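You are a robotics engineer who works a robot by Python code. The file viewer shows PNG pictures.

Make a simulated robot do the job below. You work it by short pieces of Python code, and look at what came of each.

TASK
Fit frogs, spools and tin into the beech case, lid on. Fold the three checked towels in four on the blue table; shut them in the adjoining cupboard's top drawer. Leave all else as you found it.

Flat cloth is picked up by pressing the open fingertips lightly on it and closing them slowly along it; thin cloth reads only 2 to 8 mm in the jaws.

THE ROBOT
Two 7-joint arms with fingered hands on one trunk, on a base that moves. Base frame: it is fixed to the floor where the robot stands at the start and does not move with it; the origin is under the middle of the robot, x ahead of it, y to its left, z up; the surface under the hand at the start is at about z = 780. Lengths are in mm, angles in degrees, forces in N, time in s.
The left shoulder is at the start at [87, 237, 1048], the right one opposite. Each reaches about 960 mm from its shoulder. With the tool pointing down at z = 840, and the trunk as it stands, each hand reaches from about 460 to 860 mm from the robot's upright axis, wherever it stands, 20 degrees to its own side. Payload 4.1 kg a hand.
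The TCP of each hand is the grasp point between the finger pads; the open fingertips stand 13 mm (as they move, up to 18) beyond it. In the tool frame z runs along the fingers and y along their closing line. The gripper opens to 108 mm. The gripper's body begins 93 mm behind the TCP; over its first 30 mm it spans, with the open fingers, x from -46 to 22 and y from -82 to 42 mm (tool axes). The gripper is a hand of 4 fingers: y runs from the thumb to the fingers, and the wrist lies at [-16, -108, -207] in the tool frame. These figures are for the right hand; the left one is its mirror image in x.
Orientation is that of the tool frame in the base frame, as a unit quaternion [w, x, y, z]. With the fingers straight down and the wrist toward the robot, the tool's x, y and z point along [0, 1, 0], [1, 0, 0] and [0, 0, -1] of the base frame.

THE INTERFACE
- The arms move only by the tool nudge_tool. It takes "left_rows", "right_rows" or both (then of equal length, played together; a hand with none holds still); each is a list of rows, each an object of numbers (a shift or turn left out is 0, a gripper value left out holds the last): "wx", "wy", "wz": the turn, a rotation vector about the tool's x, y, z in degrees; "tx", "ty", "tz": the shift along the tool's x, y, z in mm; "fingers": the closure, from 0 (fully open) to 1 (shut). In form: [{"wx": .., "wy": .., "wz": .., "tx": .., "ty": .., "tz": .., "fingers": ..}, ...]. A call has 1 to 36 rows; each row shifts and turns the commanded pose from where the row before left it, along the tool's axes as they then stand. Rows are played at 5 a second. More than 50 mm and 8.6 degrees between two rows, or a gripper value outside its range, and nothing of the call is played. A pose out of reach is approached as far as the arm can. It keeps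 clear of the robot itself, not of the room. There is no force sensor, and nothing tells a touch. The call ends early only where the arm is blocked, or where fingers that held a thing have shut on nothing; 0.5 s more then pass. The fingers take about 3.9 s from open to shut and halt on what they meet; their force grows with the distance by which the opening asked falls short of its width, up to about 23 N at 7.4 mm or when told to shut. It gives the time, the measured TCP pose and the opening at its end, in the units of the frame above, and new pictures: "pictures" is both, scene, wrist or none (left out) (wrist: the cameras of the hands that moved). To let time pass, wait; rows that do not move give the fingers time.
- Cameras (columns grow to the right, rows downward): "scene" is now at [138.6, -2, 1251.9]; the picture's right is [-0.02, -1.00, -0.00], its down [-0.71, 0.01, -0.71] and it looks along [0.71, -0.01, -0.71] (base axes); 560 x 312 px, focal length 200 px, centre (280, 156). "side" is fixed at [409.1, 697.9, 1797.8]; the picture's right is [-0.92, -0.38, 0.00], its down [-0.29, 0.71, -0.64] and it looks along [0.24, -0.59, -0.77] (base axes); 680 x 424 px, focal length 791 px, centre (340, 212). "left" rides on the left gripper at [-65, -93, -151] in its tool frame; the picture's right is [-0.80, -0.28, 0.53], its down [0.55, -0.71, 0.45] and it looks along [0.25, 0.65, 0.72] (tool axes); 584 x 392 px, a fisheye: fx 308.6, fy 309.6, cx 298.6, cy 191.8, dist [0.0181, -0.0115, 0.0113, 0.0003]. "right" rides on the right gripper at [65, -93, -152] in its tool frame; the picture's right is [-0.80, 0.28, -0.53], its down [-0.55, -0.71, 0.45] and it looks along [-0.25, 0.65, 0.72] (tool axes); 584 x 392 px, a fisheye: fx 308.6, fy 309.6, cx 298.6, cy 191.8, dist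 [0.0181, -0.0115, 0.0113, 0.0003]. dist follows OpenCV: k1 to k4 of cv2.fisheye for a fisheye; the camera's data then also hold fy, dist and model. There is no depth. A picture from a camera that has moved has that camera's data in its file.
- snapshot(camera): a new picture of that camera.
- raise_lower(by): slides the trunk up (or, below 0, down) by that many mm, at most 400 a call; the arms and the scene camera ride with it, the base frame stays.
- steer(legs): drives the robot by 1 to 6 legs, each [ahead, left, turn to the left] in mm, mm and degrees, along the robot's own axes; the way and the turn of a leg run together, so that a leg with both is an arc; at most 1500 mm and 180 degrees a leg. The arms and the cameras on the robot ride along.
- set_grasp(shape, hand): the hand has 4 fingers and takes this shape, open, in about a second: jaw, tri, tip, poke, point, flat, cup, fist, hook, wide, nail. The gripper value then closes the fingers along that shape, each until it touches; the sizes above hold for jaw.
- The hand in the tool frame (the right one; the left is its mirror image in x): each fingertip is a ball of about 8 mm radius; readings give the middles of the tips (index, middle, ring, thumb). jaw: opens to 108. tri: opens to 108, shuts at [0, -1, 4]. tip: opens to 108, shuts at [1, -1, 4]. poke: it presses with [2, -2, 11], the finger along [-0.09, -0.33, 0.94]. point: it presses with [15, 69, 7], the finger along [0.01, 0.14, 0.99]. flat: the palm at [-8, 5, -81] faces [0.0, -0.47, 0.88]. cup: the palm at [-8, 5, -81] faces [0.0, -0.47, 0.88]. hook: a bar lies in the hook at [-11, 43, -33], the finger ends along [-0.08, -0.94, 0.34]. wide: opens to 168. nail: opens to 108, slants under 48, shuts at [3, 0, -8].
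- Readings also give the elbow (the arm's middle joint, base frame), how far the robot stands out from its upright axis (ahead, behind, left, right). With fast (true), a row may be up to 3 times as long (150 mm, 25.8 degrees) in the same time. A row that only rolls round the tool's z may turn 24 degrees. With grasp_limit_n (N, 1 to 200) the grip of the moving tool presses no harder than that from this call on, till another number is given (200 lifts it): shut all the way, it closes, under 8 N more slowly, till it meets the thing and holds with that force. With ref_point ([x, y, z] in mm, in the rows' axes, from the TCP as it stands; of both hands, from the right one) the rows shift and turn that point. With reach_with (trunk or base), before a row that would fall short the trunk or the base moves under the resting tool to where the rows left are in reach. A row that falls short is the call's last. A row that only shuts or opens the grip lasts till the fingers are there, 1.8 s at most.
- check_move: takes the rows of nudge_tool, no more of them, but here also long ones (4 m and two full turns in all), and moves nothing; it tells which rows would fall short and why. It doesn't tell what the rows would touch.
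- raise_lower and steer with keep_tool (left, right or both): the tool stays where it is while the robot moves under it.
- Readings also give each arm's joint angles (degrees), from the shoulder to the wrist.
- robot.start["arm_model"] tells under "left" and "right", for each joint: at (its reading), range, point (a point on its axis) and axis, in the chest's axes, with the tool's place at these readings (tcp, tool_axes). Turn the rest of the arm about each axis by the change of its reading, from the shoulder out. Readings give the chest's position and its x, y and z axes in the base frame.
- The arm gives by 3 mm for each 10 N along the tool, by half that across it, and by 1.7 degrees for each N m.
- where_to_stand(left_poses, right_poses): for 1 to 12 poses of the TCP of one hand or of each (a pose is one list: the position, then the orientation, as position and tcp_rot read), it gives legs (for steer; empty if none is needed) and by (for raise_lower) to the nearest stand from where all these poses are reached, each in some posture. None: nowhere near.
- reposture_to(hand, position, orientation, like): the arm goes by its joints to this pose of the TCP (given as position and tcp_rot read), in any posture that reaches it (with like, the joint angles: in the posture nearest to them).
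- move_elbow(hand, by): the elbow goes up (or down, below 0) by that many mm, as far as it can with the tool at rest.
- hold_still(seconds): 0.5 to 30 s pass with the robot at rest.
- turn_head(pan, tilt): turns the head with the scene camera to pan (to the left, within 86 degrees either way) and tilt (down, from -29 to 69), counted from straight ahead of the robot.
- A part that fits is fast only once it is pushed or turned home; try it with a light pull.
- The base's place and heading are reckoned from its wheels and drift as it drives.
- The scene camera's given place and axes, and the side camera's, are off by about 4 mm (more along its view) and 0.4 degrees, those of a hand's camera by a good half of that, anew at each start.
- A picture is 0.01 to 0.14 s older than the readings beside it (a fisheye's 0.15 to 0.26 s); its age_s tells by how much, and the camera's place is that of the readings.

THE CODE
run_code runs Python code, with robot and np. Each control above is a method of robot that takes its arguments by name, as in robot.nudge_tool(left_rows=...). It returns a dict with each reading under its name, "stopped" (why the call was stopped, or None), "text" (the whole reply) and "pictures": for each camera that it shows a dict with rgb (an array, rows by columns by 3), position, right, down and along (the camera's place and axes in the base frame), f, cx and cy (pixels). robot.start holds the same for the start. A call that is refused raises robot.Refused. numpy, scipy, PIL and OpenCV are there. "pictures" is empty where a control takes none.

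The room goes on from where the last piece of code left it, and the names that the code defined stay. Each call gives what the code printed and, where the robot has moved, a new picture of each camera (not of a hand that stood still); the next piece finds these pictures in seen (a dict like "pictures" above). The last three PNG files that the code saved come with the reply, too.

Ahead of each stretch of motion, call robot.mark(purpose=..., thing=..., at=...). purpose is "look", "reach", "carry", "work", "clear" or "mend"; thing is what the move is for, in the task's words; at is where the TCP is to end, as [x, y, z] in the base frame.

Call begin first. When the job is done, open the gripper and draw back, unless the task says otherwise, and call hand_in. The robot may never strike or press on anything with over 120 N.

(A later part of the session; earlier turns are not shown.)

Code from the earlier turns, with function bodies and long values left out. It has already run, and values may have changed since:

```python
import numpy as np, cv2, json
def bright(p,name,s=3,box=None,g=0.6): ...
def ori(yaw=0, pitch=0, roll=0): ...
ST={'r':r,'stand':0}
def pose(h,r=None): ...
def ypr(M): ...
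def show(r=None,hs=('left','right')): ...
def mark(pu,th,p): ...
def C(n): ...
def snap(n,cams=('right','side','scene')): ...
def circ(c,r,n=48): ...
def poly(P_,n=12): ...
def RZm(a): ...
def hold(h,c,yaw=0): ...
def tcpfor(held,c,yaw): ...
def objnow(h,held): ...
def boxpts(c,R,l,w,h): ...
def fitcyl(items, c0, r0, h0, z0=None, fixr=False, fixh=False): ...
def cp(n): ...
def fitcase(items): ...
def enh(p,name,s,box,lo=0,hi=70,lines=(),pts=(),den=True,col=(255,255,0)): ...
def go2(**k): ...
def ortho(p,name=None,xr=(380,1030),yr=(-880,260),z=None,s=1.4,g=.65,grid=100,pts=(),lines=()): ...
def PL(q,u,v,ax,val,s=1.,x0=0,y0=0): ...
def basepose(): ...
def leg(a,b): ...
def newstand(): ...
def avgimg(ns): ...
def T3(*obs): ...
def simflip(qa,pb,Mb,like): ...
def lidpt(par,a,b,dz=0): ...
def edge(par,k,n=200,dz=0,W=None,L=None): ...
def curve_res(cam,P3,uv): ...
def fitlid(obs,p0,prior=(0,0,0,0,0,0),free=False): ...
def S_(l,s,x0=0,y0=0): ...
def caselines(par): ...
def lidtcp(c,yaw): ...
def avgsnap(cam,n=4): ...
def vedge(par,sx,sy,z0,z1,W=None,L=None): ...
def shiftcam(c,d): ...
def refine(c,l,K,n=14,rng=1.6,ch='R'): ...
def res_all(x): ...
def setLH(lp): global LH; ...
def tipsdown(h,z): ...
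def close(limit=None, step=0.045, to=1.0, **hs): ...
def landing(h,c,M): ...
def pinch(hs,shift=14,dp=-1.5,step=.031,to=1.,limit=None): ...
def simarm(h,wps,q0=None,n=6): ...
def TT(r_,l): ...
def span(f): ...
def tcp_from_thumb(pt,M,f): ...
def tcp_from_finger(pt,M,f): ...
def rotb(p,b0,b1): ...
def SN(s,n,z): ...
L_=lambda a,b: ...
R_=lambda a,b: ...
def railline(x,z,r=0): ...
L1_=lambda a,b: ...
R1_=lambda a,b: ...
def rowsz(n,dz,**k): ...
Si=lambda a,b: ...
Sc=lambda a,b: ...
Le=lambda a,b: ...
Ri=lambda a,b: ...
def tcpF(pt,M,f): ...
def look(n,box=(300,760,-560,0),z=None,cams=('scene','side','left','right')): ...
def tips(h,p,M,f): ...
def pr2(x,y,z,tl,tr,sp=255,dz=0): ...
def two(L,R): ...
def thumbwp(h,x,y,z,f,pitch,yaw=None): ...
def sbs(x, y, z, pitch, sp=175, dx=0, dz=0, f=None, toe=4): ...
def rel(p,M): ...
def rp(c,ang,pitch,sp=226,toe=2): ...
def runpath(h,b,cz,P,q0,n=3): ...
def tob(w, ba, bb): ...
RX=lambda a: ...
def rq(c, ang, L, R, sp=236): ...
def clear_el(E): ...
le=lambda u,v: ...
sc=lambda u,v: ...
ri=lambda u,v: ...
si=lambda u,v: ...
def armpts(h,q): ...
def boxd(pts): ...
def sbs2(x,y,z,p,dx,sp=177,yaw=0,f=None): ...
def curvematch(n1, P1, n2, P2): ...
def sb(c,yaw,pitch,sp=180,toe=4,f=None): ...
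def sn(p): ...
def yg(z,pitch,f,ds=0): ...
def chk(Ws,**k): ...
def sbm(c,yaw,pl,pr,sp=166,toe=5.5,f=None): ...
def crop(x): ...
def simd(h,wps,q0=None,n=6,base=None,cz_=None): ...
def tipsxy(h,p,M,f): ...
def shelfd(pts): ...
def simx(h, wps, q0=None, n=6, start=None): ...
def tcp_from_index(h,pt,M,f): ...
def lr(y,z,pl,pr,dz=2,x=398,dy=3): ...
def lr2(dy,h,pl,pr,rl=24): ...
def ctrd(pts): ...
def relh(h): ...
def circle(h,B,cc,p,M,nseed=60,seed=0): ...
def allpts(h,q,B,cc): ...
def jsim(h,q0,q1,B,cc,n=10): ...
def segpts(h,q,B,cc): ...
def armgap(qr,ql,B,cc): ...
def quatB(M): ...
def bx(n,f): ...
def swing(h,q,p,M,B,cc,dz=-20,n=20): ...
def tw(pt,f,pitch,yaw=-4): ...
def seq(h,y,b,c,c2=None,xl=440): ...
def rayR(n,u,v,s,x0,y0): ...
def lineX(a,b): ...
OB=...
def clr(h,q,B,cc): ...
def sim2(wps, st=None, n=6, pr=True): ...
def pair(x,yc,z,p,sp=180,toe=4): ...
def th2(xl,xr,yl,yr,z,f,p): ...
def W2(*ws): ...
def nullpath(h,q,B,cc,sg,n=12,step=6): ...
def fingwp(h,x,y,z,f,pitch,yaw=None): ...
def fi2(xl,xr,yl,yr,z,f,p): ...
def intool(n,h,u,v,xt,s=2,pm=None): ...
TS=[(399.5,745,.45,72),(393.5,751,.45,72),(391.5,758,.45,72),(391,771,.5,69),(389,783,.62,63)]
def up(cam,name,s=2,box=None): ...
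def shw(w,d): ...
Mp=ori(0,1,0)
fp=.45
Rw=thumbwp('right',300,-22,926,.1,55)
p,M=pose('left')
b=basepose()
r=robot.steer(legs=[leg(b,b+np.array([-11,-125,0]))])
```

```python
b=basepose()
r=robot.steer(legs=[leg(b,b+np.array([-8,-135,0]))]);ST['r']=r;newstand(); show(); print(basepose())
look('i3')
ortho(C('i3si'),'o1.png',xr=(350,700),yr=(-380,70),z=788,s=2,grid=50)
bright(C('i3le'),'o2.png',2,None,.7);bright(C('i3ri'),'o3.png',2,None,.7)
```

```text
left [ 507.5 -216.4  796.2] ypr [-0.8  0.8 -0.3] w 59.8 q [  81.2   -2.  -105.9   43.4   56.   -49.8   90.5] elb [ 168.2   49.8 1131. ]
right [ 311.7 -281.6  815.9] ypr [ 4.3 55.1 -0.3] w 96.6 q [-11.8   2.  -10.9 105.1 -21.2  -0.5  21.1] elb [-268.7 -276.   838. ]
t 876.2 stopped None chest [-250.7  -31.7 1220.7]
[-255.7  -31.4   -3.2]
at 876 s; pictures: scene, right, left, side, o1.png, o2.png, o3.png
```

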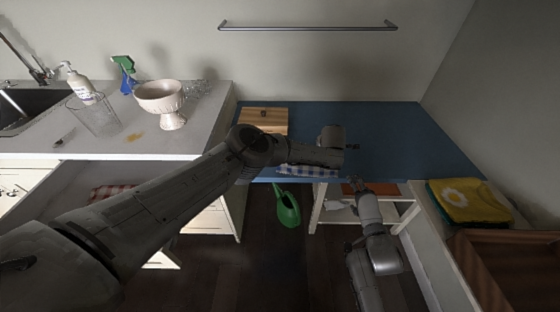

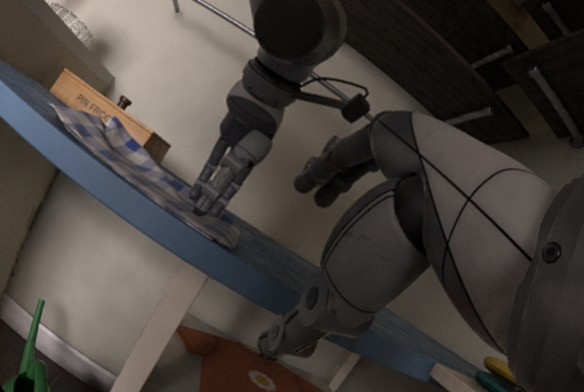

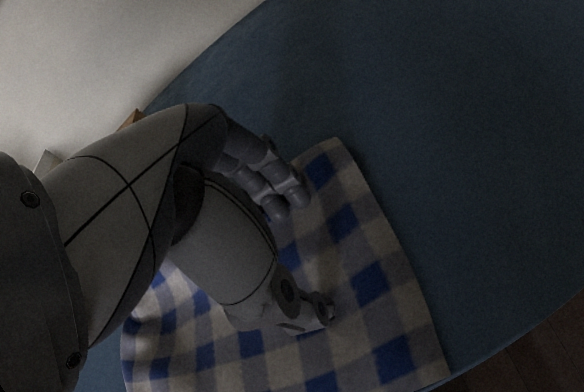

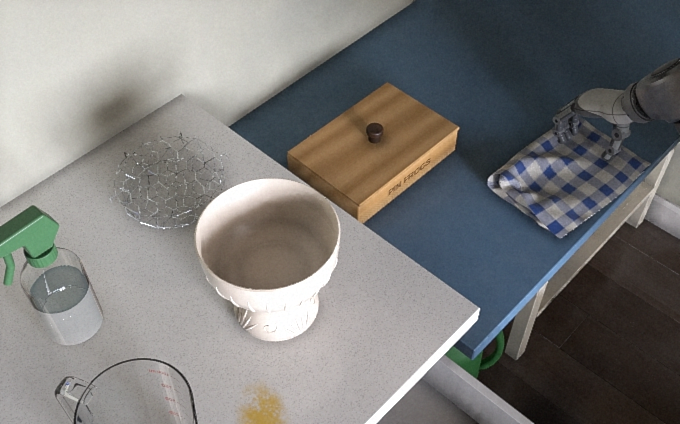

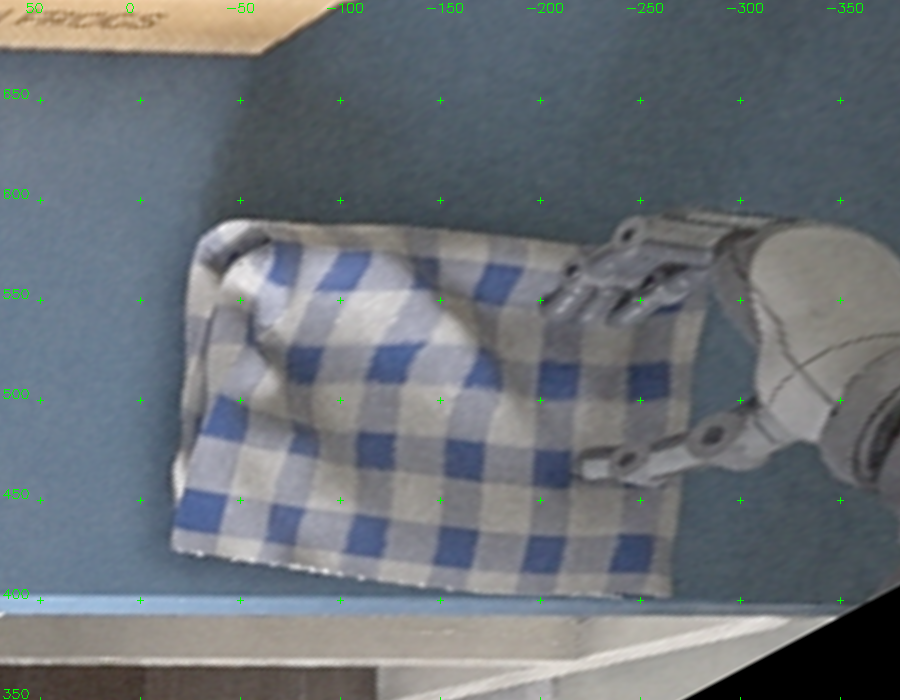

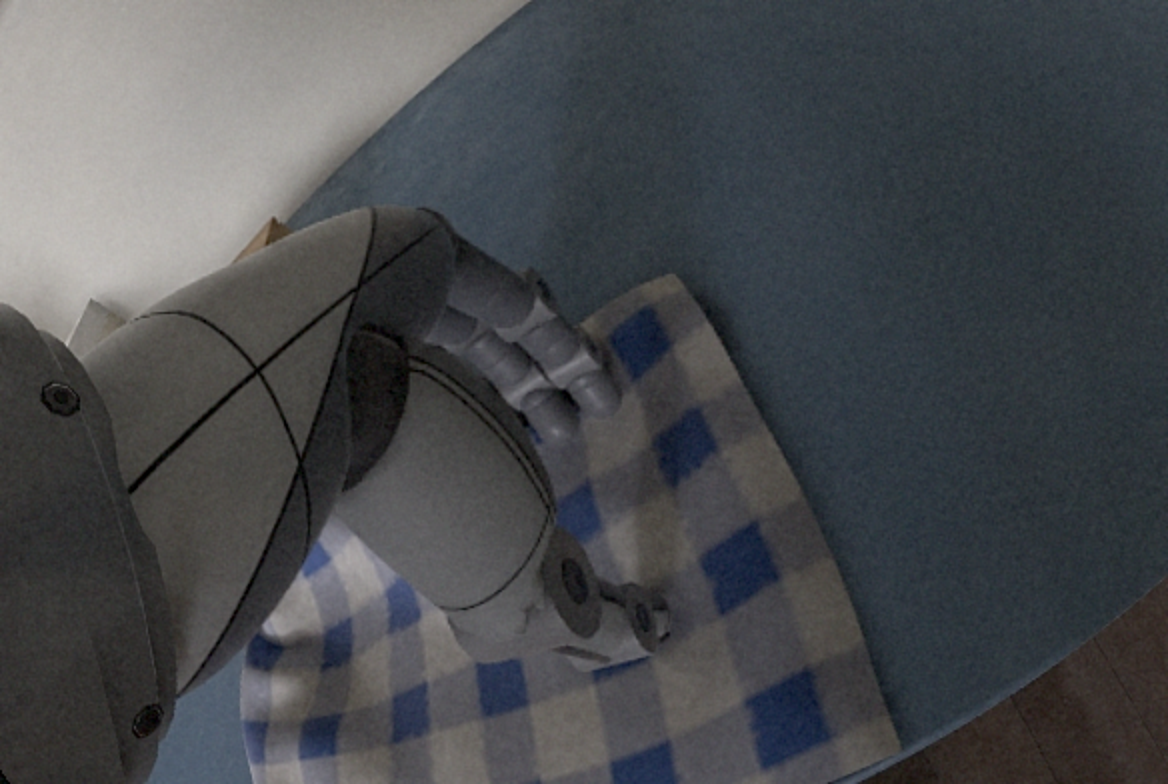

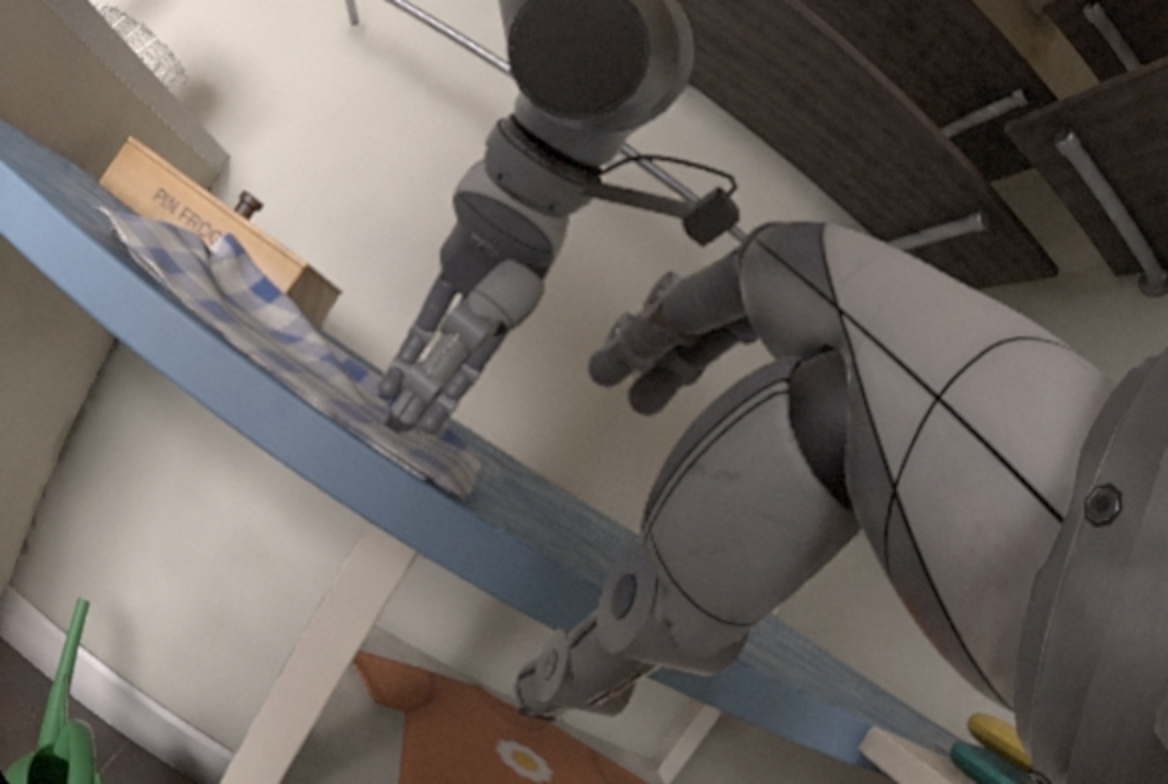

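```python
OB['front']=[68,88,286,880,735,880]; OB['sideR']=[85,440,316,328,755,850]
yl,yr=-60,-234
s=sim2([(None,None,(np.array([451,-228,795.]),ori(5.5,1.5,0)),None),(None,None,(np.array([440,-200,835.]),ori(3,8,0)),None),(None,None,(np.array([410,-110,860.]),ori(-2,35,0)),(np.array([315,-270,812.]),ori(4,57,0)))]+W2(th2(335,320,yl,yr,800,.1,54),th2(325,325,yl,yr,755,.03,62),th2(405,405,yl,yr,722,.3,72)),n=8)
```

```text
[-256.  -31.   -3.] 1221 gap 30
   l [ 451 -228  795] q[  81   -1 -106   56   50  -61  106] e0 el[ 190   56 1134] sw582 (82, 'table', 22)
   r [ 317 -280  830] q[-12   2 -11 105 -21   0  21] e0 el[-247 -278  840] sw405 (165, 'table', 22)
[-256.  -31.   -3.] 1221 gap 22
   l [ 440 -200  835] q[  84    8 -107   75   40  -67  116] e0 el[ 215  106 1169] sw541 (87, 'table', 21)
   r [ 317 -280  830] q[-12   2 -11 105 -21   0  21] e0 el[-247 -278  840] sw405 (165, 'table', 22)
[-256.  -31.   -3.] 1221 gap 42
   l [ 410 -110  860] q[  81   20 -119   97    4  -87  136] e0 el[ 225  188 1164] sw454 (119, 'table', 21)
   r [ 315 -270  812] q[-12  -1 -10 102 -22   3  19] e0 el[-249 -259  840] sw416 (157, 'table', 22)
[-256.  -31.   -3.] 1221 gap 21
   l [366 -60 847] q[  74   19 -130   97  -15 -106  145] e0 el[ 212  202 1115] sw438 (130, 'table', 21)
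   r [ 351 -234  847] q[ -7  -3 -13 105 -24  -9  20] e0 el[-211 -247  838] sw404 (151, 'table', 22)
[-256.  -31.   -3.] 1221 gap 19
   l [351 -60 809] q[  67   13 -135   87  -19 -112  148] e0 el[ 191  183 1063] sw472 (127, 'table', 22)
   r [ 351 -234  809] q[ -8  -8  -7  93 -22  12  14] e0 el[-211 -215  842] sw447 (127, 'table', 22)
[-256.  -31.   -3.] 1221 gap 18
   l [416 -60 766] q[  60    6 -139   57  -20 -104  157] e0 el[ 155  154 1008] sw552 (49, 'table', 22)
   r [ 416 -234  766] q[  6  -9   1  66 -13  36   4] e0 el[-122 -215  849] sw533 (49, 'table', 22)
at 876 s; pictures: none, as the robot has not moved
```

```python
mark('carry','blue towel',(451,-224,795))
go2(left=[((451,-224,794.8),ori(6,1.5,0),fp)],right=[((295,-281,814),ori(4,56,0),.1)],v=9,w=2)
mark('reach','blue towel',(351,-56,809))
yl,yr=-56,-228
a=th2(330,315,yl,yr,800,.08,55); c_=th2(322,322,yl,yr,757,.03,62)
go2(left=[((448,-218,822),ori(5,4,0),fp),((425,-125,862),ori(-1,30,0),.28),a[0],c_[0]],right=[((296,-281,814),ori(4,56,0),.1),((300,-275,818),ori(4,56,0),.08),a[1],c_[1]],v=[14,30,30,22],blend=14,df=.07)
look('i4')
ortho(C('i4si'),'o1.png',xr=(300,650),yr=(-380,70),z=788,s=2,grid=50)
bright(C('i4le'),'o2.png',2,None,.7);bright(C('i4ri'),'o3.png',2,None,.7)
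```

```text
left [ 449.5 -222.5  796.8] ypr [ 6.   1.8 -0.7] w 60.2 q [  82.4    2.  -105.9   61.2   48.3  -62.   109.6] elb [ 180.4   71.4 1145. ]
right [ 295.1 -280.4  814.9] ypr [ 4.1 56.   0. ] w 96.6 q [-14.3   1.5 -10.9 106.2 -21.4   1.8  20.6] elb [-284.7 -270.2  840. ]
t 878.6 stopped None chest [-251.1  -31.3 1221. ]
left [351.4 -54.9 808.3] ypr [-4.2 62.3 -0.2] w 103.7 q [  59.2   19.6 -121.    84.9  -35.6 -105.9  136.4] elb [ 150.5  235.2 1025. ]
right [ 348.3 -228.8  811.6] ypr [ 3.5 61.9  0.2] w 104.6 q [ -8.   -4.4 -12.1 104.6  23.8   2.4 -29.8] elb [-239.1 -235.1  837. ]
t 883.5 stopped None chest [-250.9  -30.3 1220.7]
at 884 s; pictures: scene, right, left, side, o1.png, o2.png, o3.png
```

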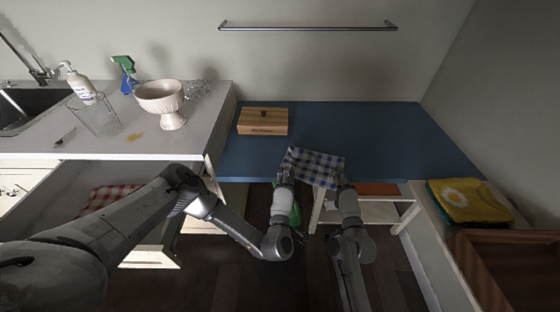

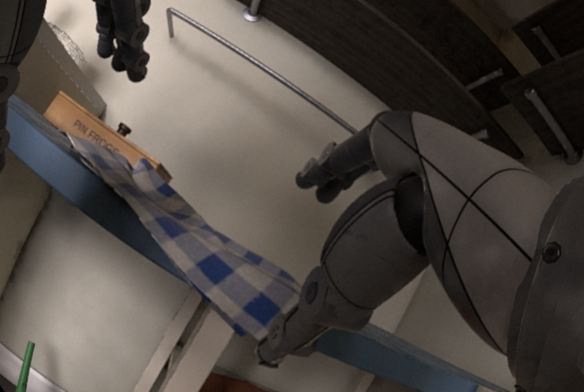

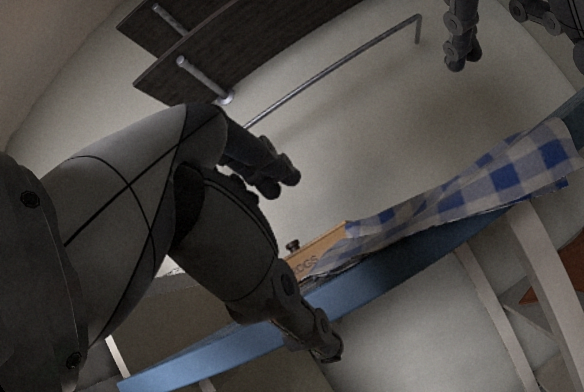

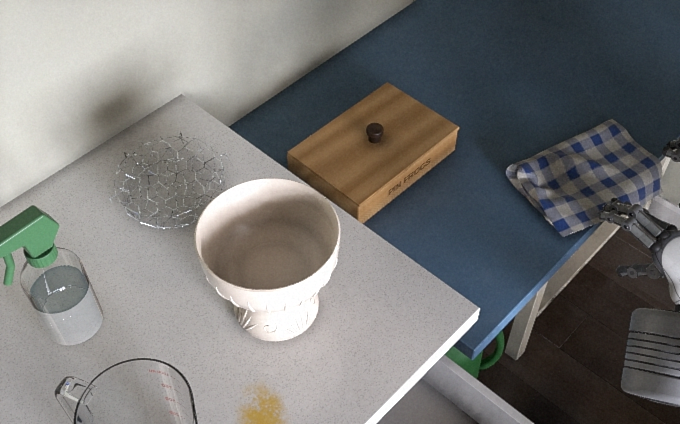

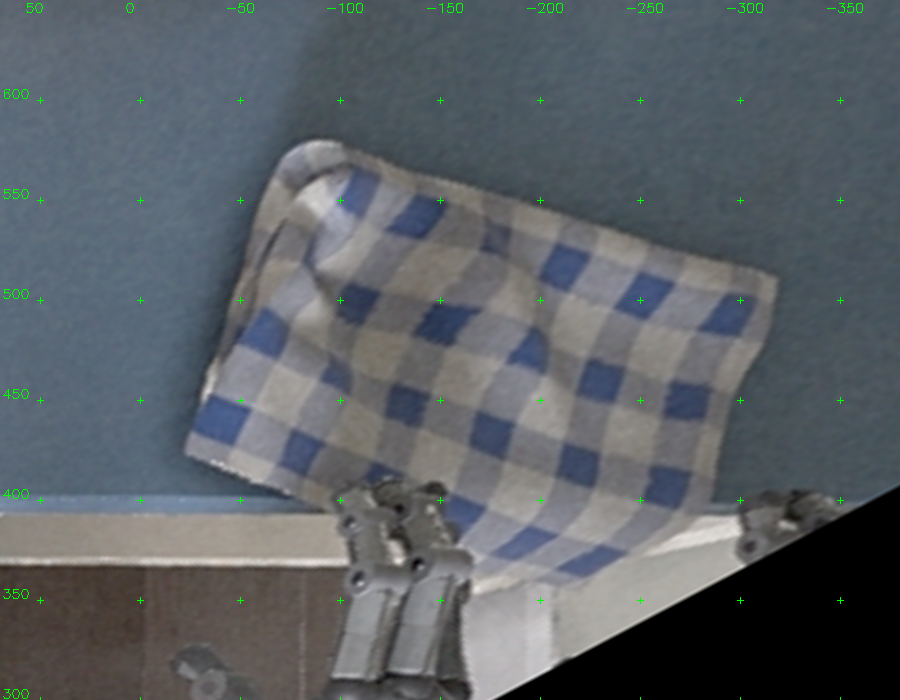

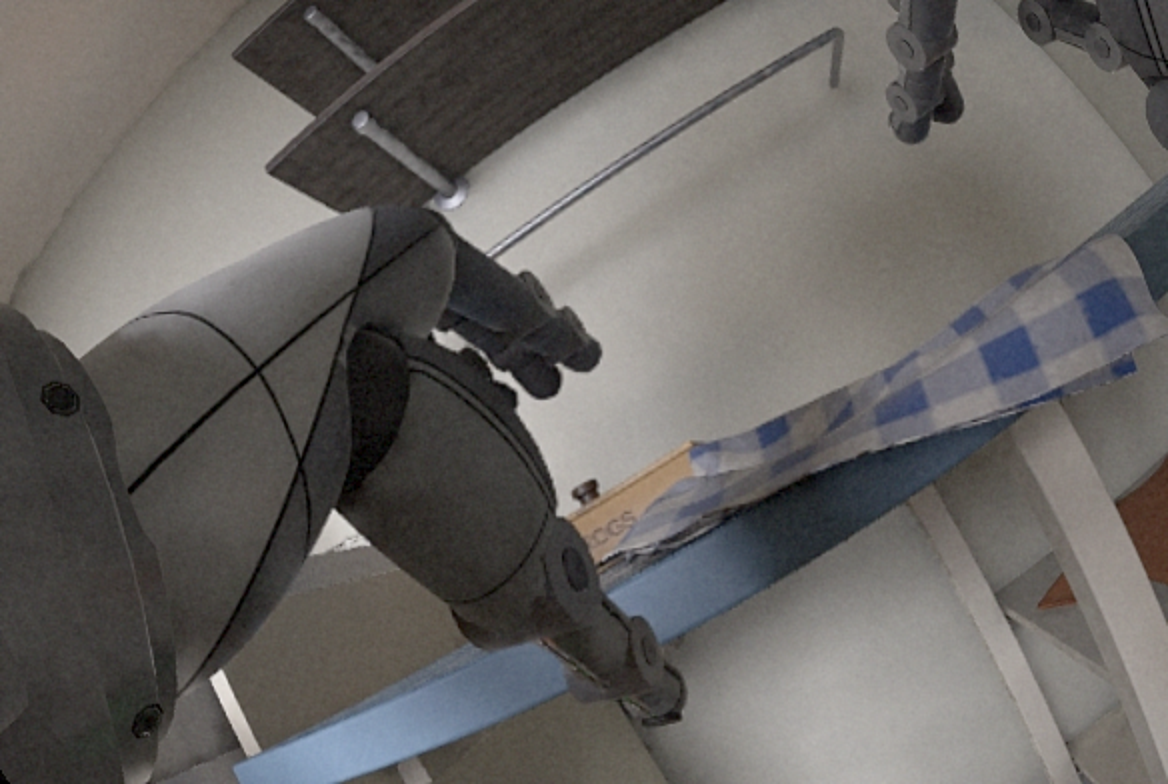

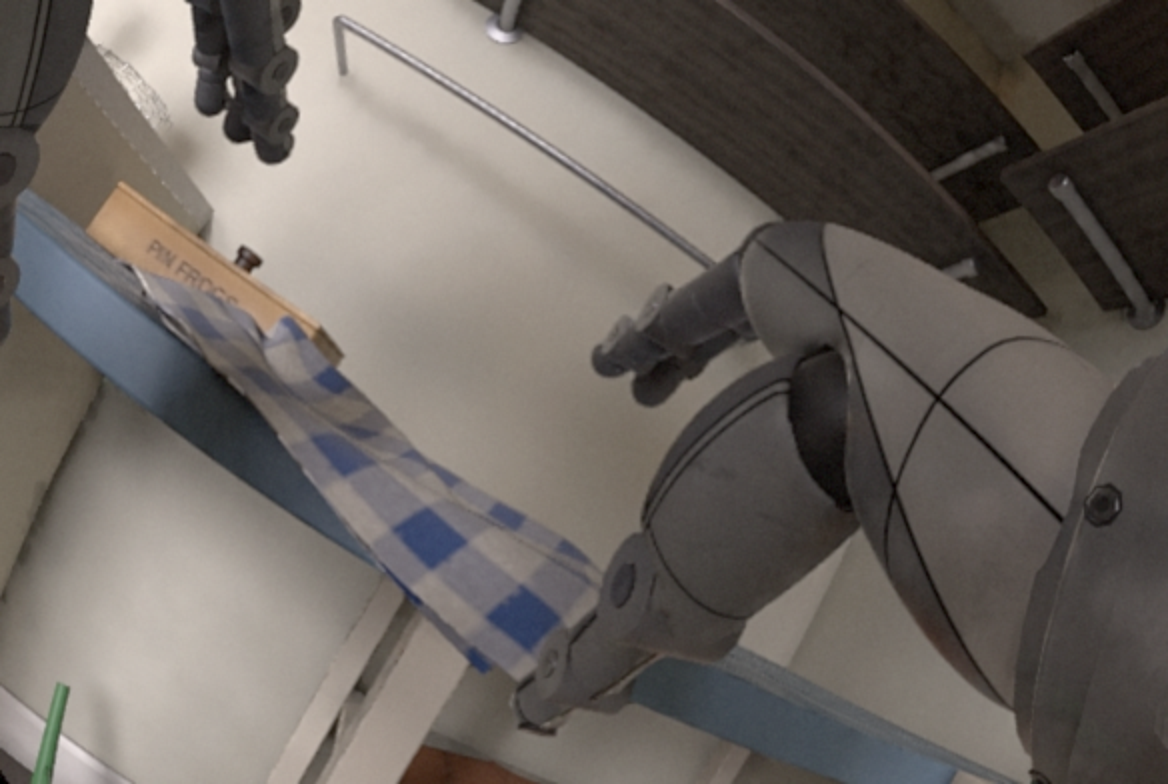

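```python
def lineZ(a,b):
    (o1,d1),(o2,d2)=rayR(*a),rayR(*b); t=np.linalg.solve(np.array([d1[:2],-d2[:2]]).T,(o2-o1)[:2]); return (o1+t[0]*d1).round(1),(o2+t[1]*d2).round(1)
print('left edge',lineZ(('i4le',1075,580,2,0,0),('i4ri',355,700,2,0,0)))
print('right edge',lineZ(('i4le',1125,520,2,0,0),('i4ri',432,720,2,0,0)))
print('corners',T3(('i4le',1136,372,2,0,0),('i4ri',485,673,2,0,0)),T3(('i4le',1166,335,2,0,0),('i4ri',522,683,2,0,0)))
bright(C('i4sc'),'o1.png',10,(260,130,370,240),.8)
```

```text
left edge (array([ 489.5, -214. ,  646.1]), array([ 489.5, -214. ,  663.7]))
right edge (array([ 485.5, -254.6,  656.9]), array([ 485.5, -254.6,  675.9]))
corners (array([ 372.5, -234. ,  745.5]), [0.8, 0.8]) (array([ 354.4, -241.1,  752.6]), [0.6, 0.6])
at 884 s; pictures: o1.png
```

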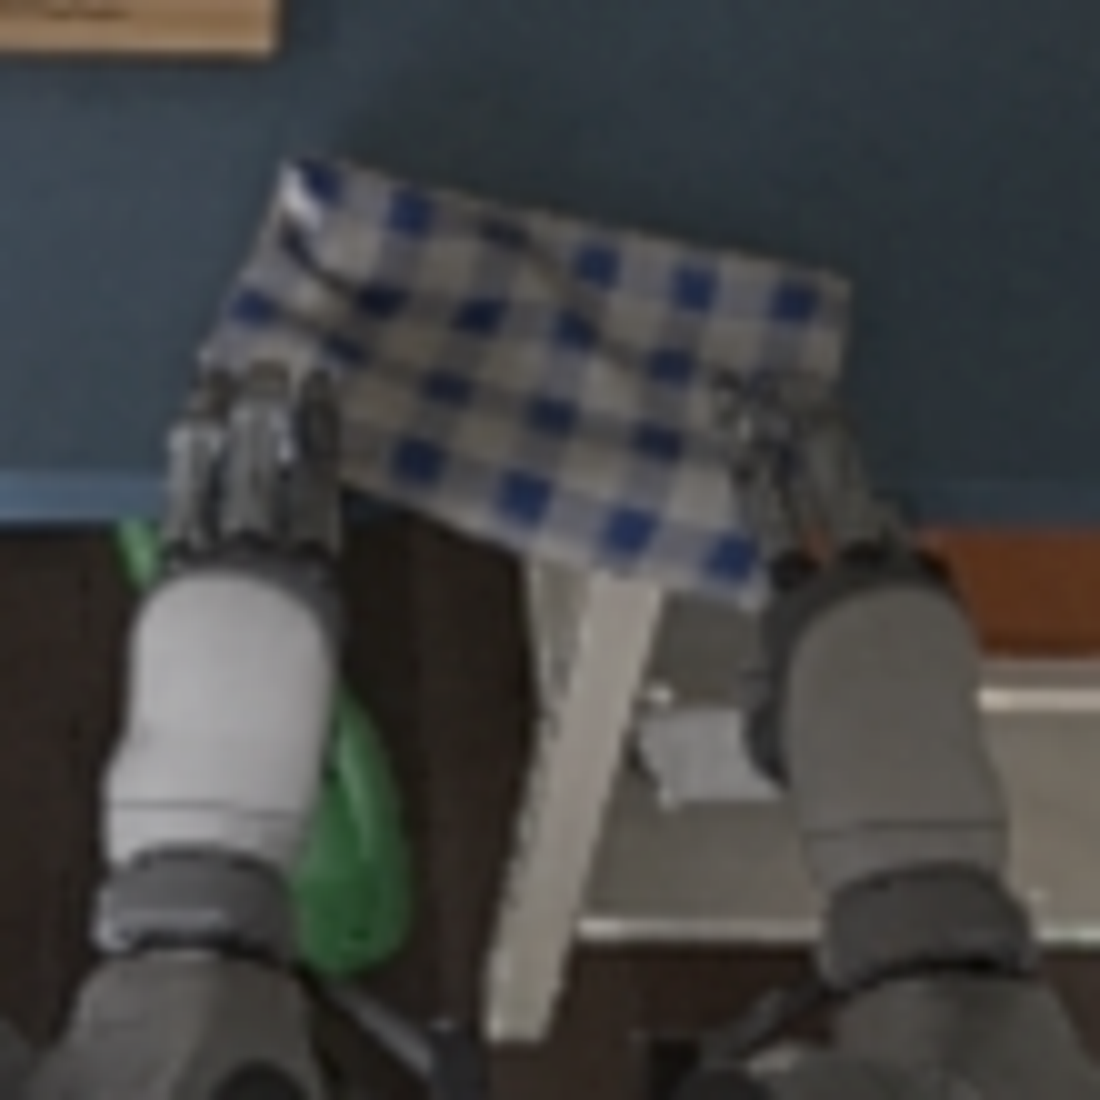

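```python
mark('carry','blue towel',(378,-53,744))
ws=[fi2(435,398,-62,-232,830,.03,58),fi2(474,422,-62,-232,808,.03,55),fi2(474,422,-62,-232,791,.03,55)]
s=sim2(W2(ws[-1]))
go2(left=[w[0] for w in ws],right=[w[1] for w in ws],v=[24,16,7],blend=8)
w=fi2(414,420,-53,-231,791,.03,55)
go2(left=[w[0]],right=[w[1]],v=9)
look('i5')
ortho(C('i5si'),'o1.png',xr=(300,650),yr=(-380,70),z=788,s=2,grid=50)
bright(C('i5le'),'o2.png',2,None,.7);bright(C('i5ri'),'o3.png',2,None,.7)
```

```text
[-256.  -30.   -3.] 1221 gap 33
   l [436 -62 744] q[  57   14 -121   63  -28  -85  145] e0 el[ 160  204 1010] sw532 (18, 'table', 22)
   r [ 384 -232  744] q[ -2  -4  -9  91  26   2 -30] e0 el[-179 -241  839] sw488 (64, 'table', 22)
left [436.5 -61.6 744.1] ypr [-3.4 55.7 -0.1] w 103.7 q [  56.2   15.6 -116.3   63.6  -32.1  -85.4  142.2] elb [ 137.3  213.2 1003. ]
right [ 384.2 -231.4  744.4] ypr [ 4.  55.4  0.4] w 105.0 q [ -1.5  -3.8  -9.6  91.8  25.4   2.8 -29.4] elb [-195.8 -242.4  837. ]
t 886.7 stopped None chest [-250.7  -30.4 1221.3]
left [375.7 -52.4 744.6] ypr [-4.3 54.5  0.5] w 103.7 q [  54.3   18.7 -116.9   75.4  -34.2  -93.4  137.9] elb [131.7 236.8 997. ]
right [ 383.4 -231.1  744.5] ypr [ 4.1 54.9 -0.4] w 105.0 q [ -1.7  -5.   -8.8  92.3  24.5   1.9 -30.1] elb [-196.3 -235.2  837. ]
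t 889.0 stopped None chest [-251.   -30.2 1220.4]
at 889 s; pictures: scene, right, left, side, o1.png, o2.png, o3.png
```

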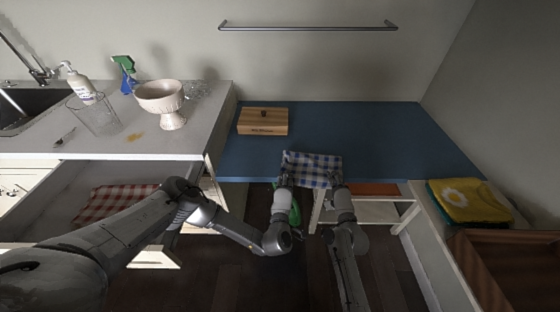

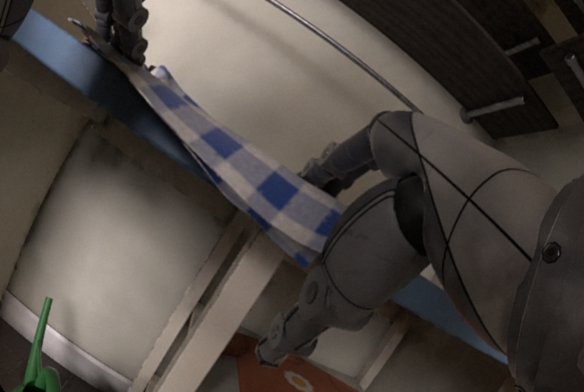

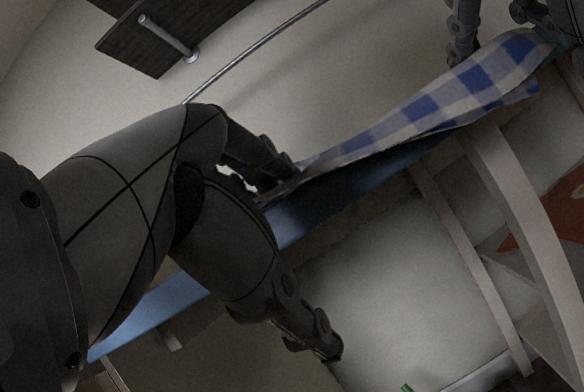

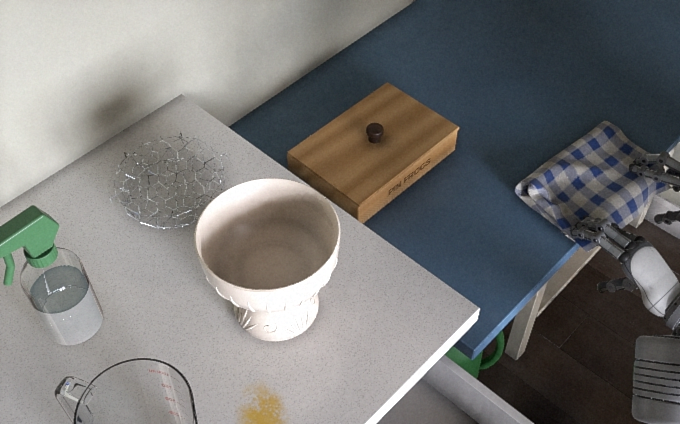

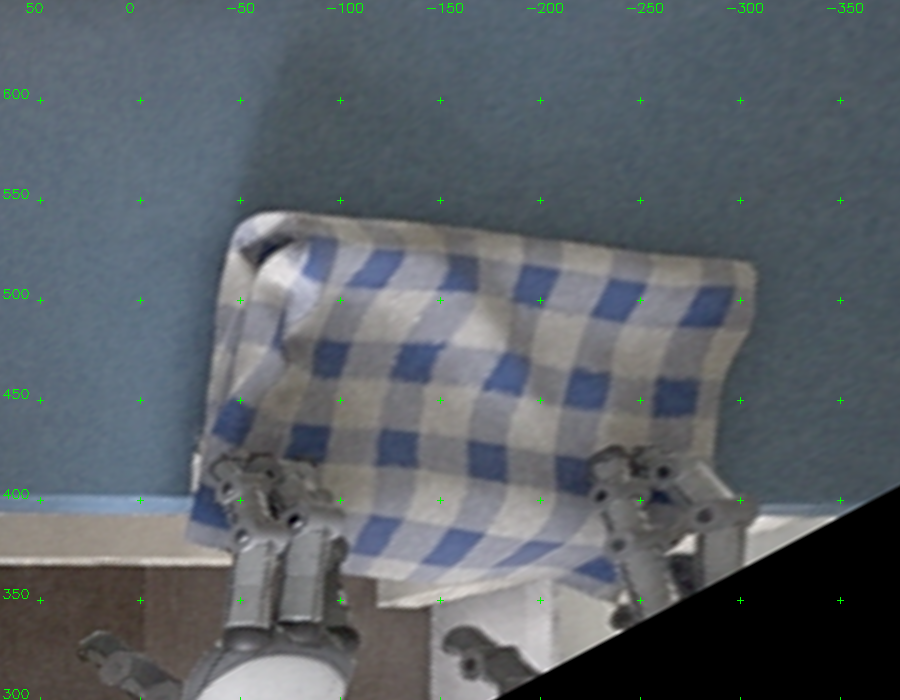

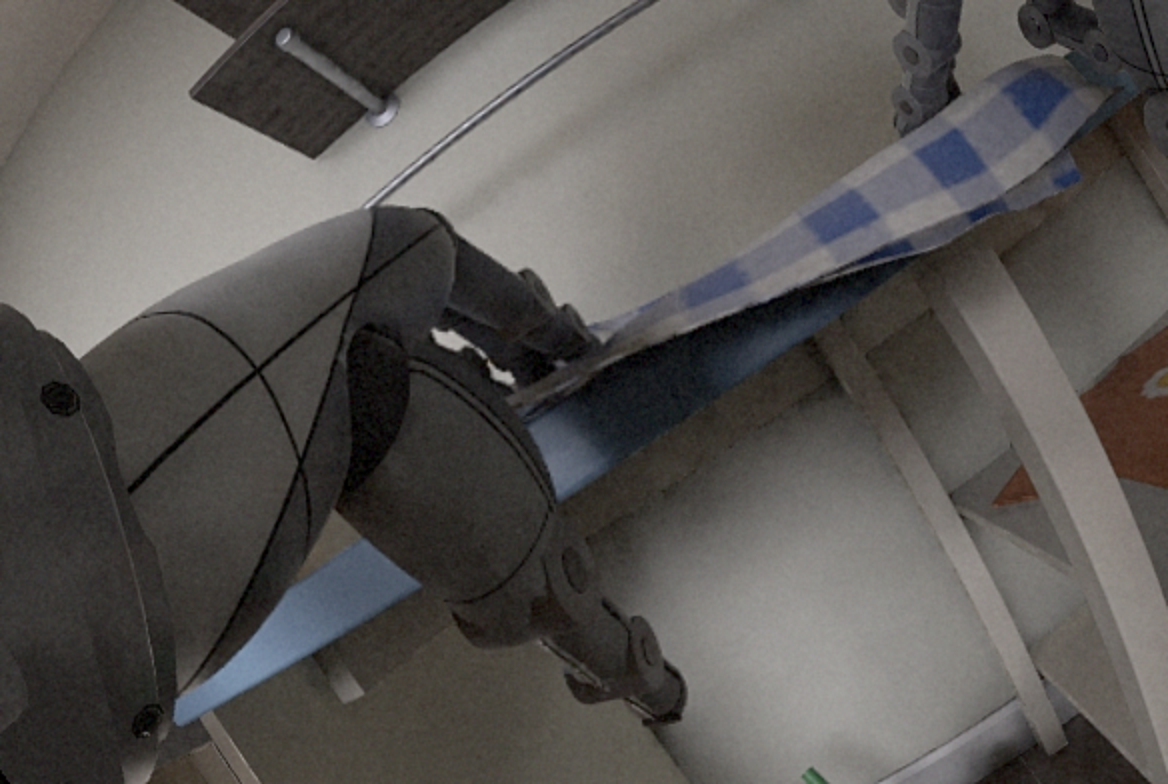

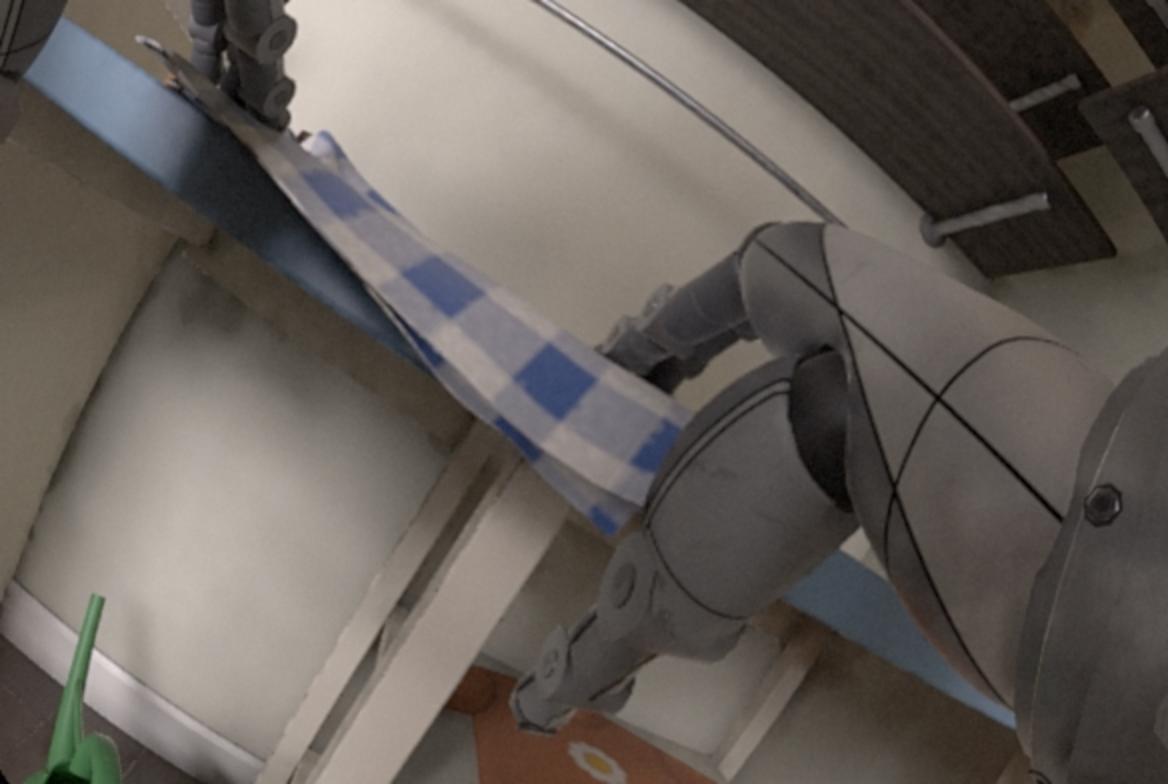

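```python
ws=[fingwp('left',420,-55,804,.03,55),fingwp('left',456,-64,806,.03,55),fingwp('left',456,-64,790.5,.03,55),fingwp('left',412,-60,790.5,.03,55)]
go2(left=ws,v=[10,16,7,9],blend=3)
look('i6')
ortho(C('i6si'),'o1.png',xr=(300,650),yr=(-380,70),z=788,s=2,grid=50)
bright(C('i6le'),'o2.png',2,None,.7);bright(C('i6ri'),'o3.png',2,None,.7)
```

```text
left [374.6 -60.9 743.9] ypr [-4.1 55.  -0.3] w 104.0 q [  54.    17.6 -116.7   74.1  -34.7  -93.2  138.3] elb [129.7 230.7 994. ]
t 892.2 stopped None chest [-251.   -30.3 1221. ]
at 892 s; pictures: scene, left, side, o1.png, o2.png, o3.png
```

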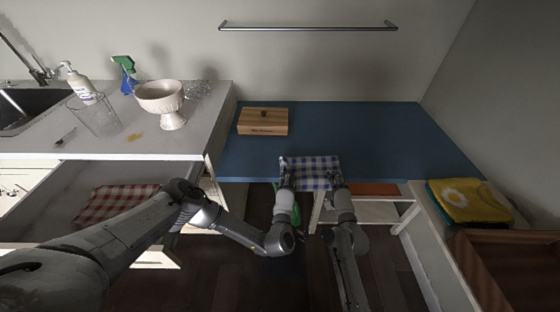

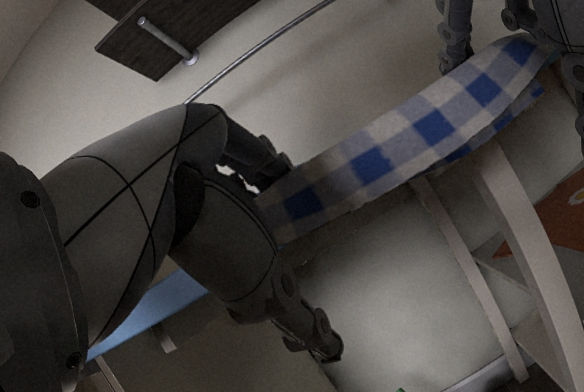

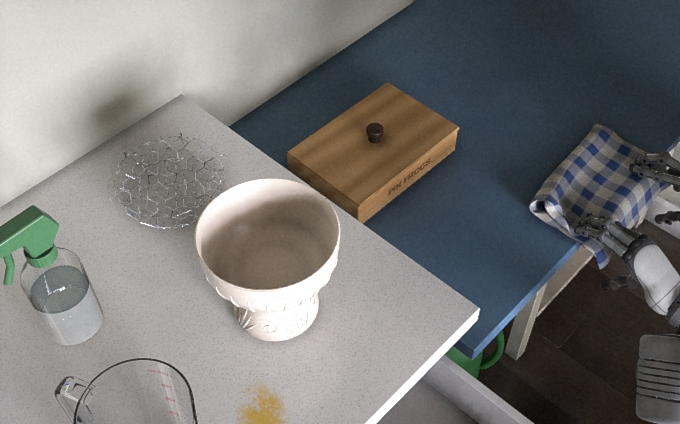

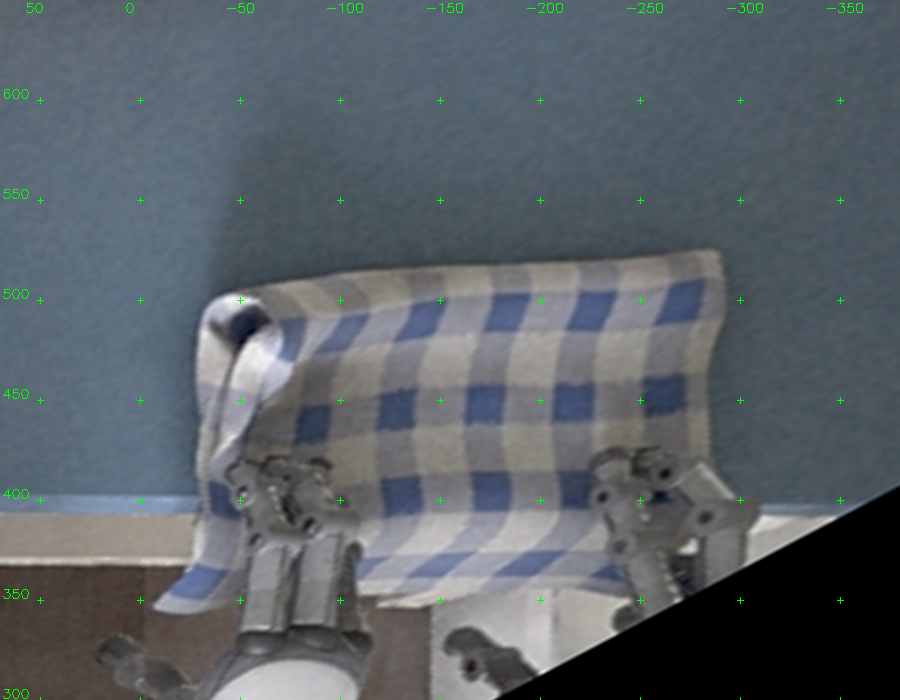

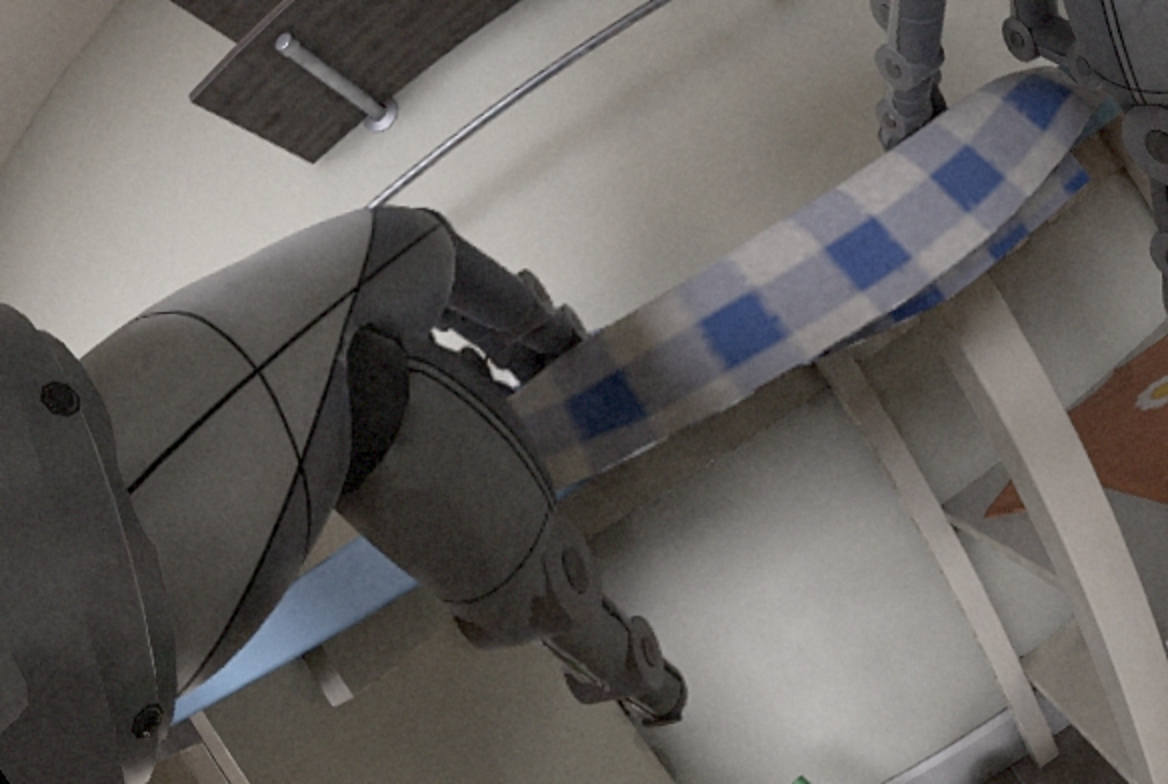

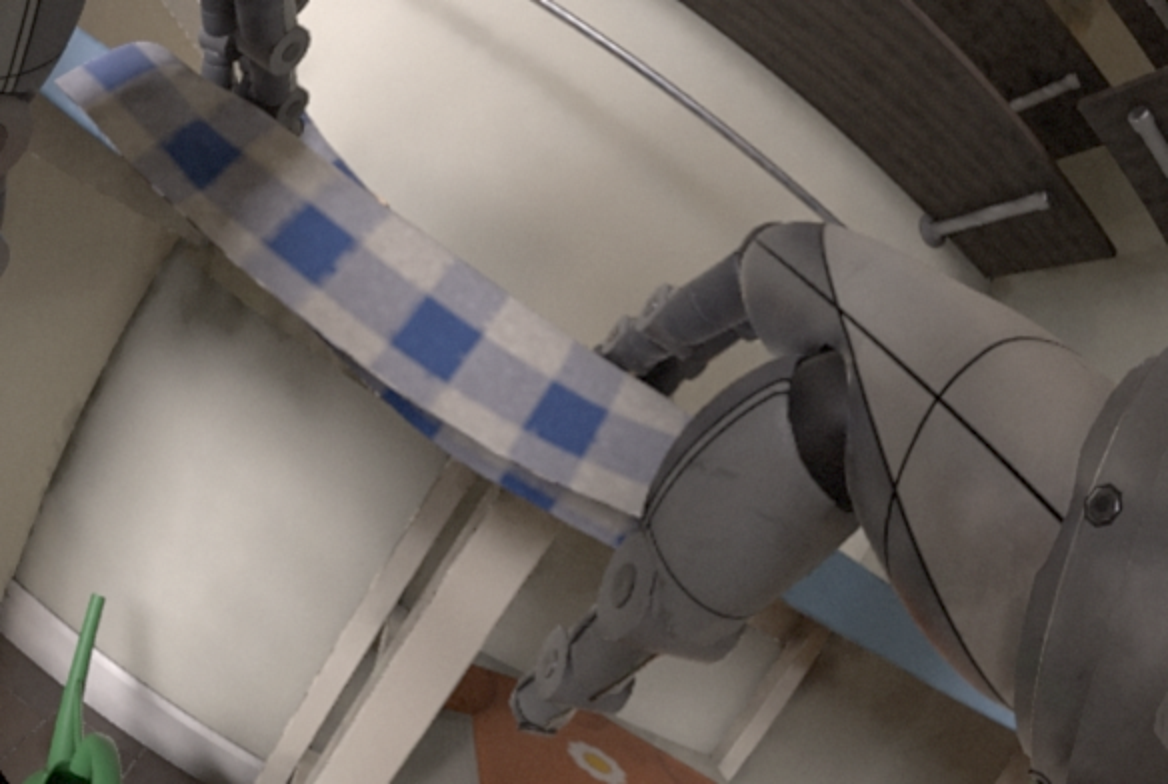

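```python
yl,yr=-58,-230
mark('reach','blue towel',(400,yl,809))
TV=[(358,700,.03,60),(385,700,.05,68),(407,712,.2,72),(402,737,.42,72)]+TS
ws=[fi2(411,410,-60,-231,790.8,.03,55),fi2(412,411,-59,-231,800,.03,55)]+[th2(x,x,yl,yr,z,f,p) for x,z,f,p in TV]
for w in ws[1:5]: print(tips('left',*w[0])[[0,3]].tolist())
s=sim2(W2(ws[3],ws[4]))
go2(left=[w[0] for w in ws],right=[w[1] for w in ws],v=[6,8,14,16,14,9,5,4,4,6,6],df=.05,blend=2.5,ease=1.5)
look('i7'); look('i7')
bright(C('i7le'),'o1.png',2,None,.7);bright(C('i7ri'),'o2.png',2,None,.7)
print(ST['r']['left_fingertips'],ST['r']['right_fingertips'])
```

```text
[[411.4, -70.6, 800.0], [342.7, -50.0, 702.7]]
[[418.3, -69.3, 803.1], [358.3, -49.3, 700.1]]
[[429.6, -68.8, 808.6], [385.3, -50.0, 700.1]]
[[439.0, -68.3, 808.4], [407.2, -51.7, 712.1]]
[-256.  -30.   -3.] 1221 gap 17
   l [404 -58 756] q[  51   12 -120   57  -40  -95  146] e0 el[132 201 975] sw542 (56, 'table', 22)
   r [ 404 -230  756] q[  3   3 -18  79  29  26 -25] e0 el[-149 -285  841] sw524 (56, 'table', 22)
[-256.  -30.   -3.] 1221 gap 16
   l [420 -58 761] q[  51   10 -120   51  -41  -95  149] e0 el[128 188 971] sw556 (44, 'table', 22)
   r [ 420 -230  761] q[  6   4 -20  74  29  33 -24] e0 el[-125 -293  845] sw539 (44, 'table', 22)
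left [399.8 -57.7 809.5] ypr [-3.9 62.8  0. ] w 37.8 q [  55.8   20.7 -111.9   76.9  -41.   -95.7  134.2] elb [ 140.3  245.3 1011. ]
right [ 400.3 -230.2  809.3] ypr [ 4.5 62.8 -0.3] w 41.9 q [ -0.1  -3.5 -10.2  96.4  25.    4.5 -29.1] elb [-187.5 -244.7  837. ]
t 897.5 stopped None chest [-250.4  -30.3 1220.8]
[[-8.6, 25.1, 3.4], [9.9, 27.3, 4.1], [28.0, 27.0, -0.1], [1.0, -24.4, 3.6]] [[9.2, 28.5, 4.5], [-9.9, 27.2, 4.5], [-27.0, -7.2, -60.1], [-2.2, -26.7, 2.8]]
at 898 s; pictures: scene, right, left, side, o1.png, o2.png
```

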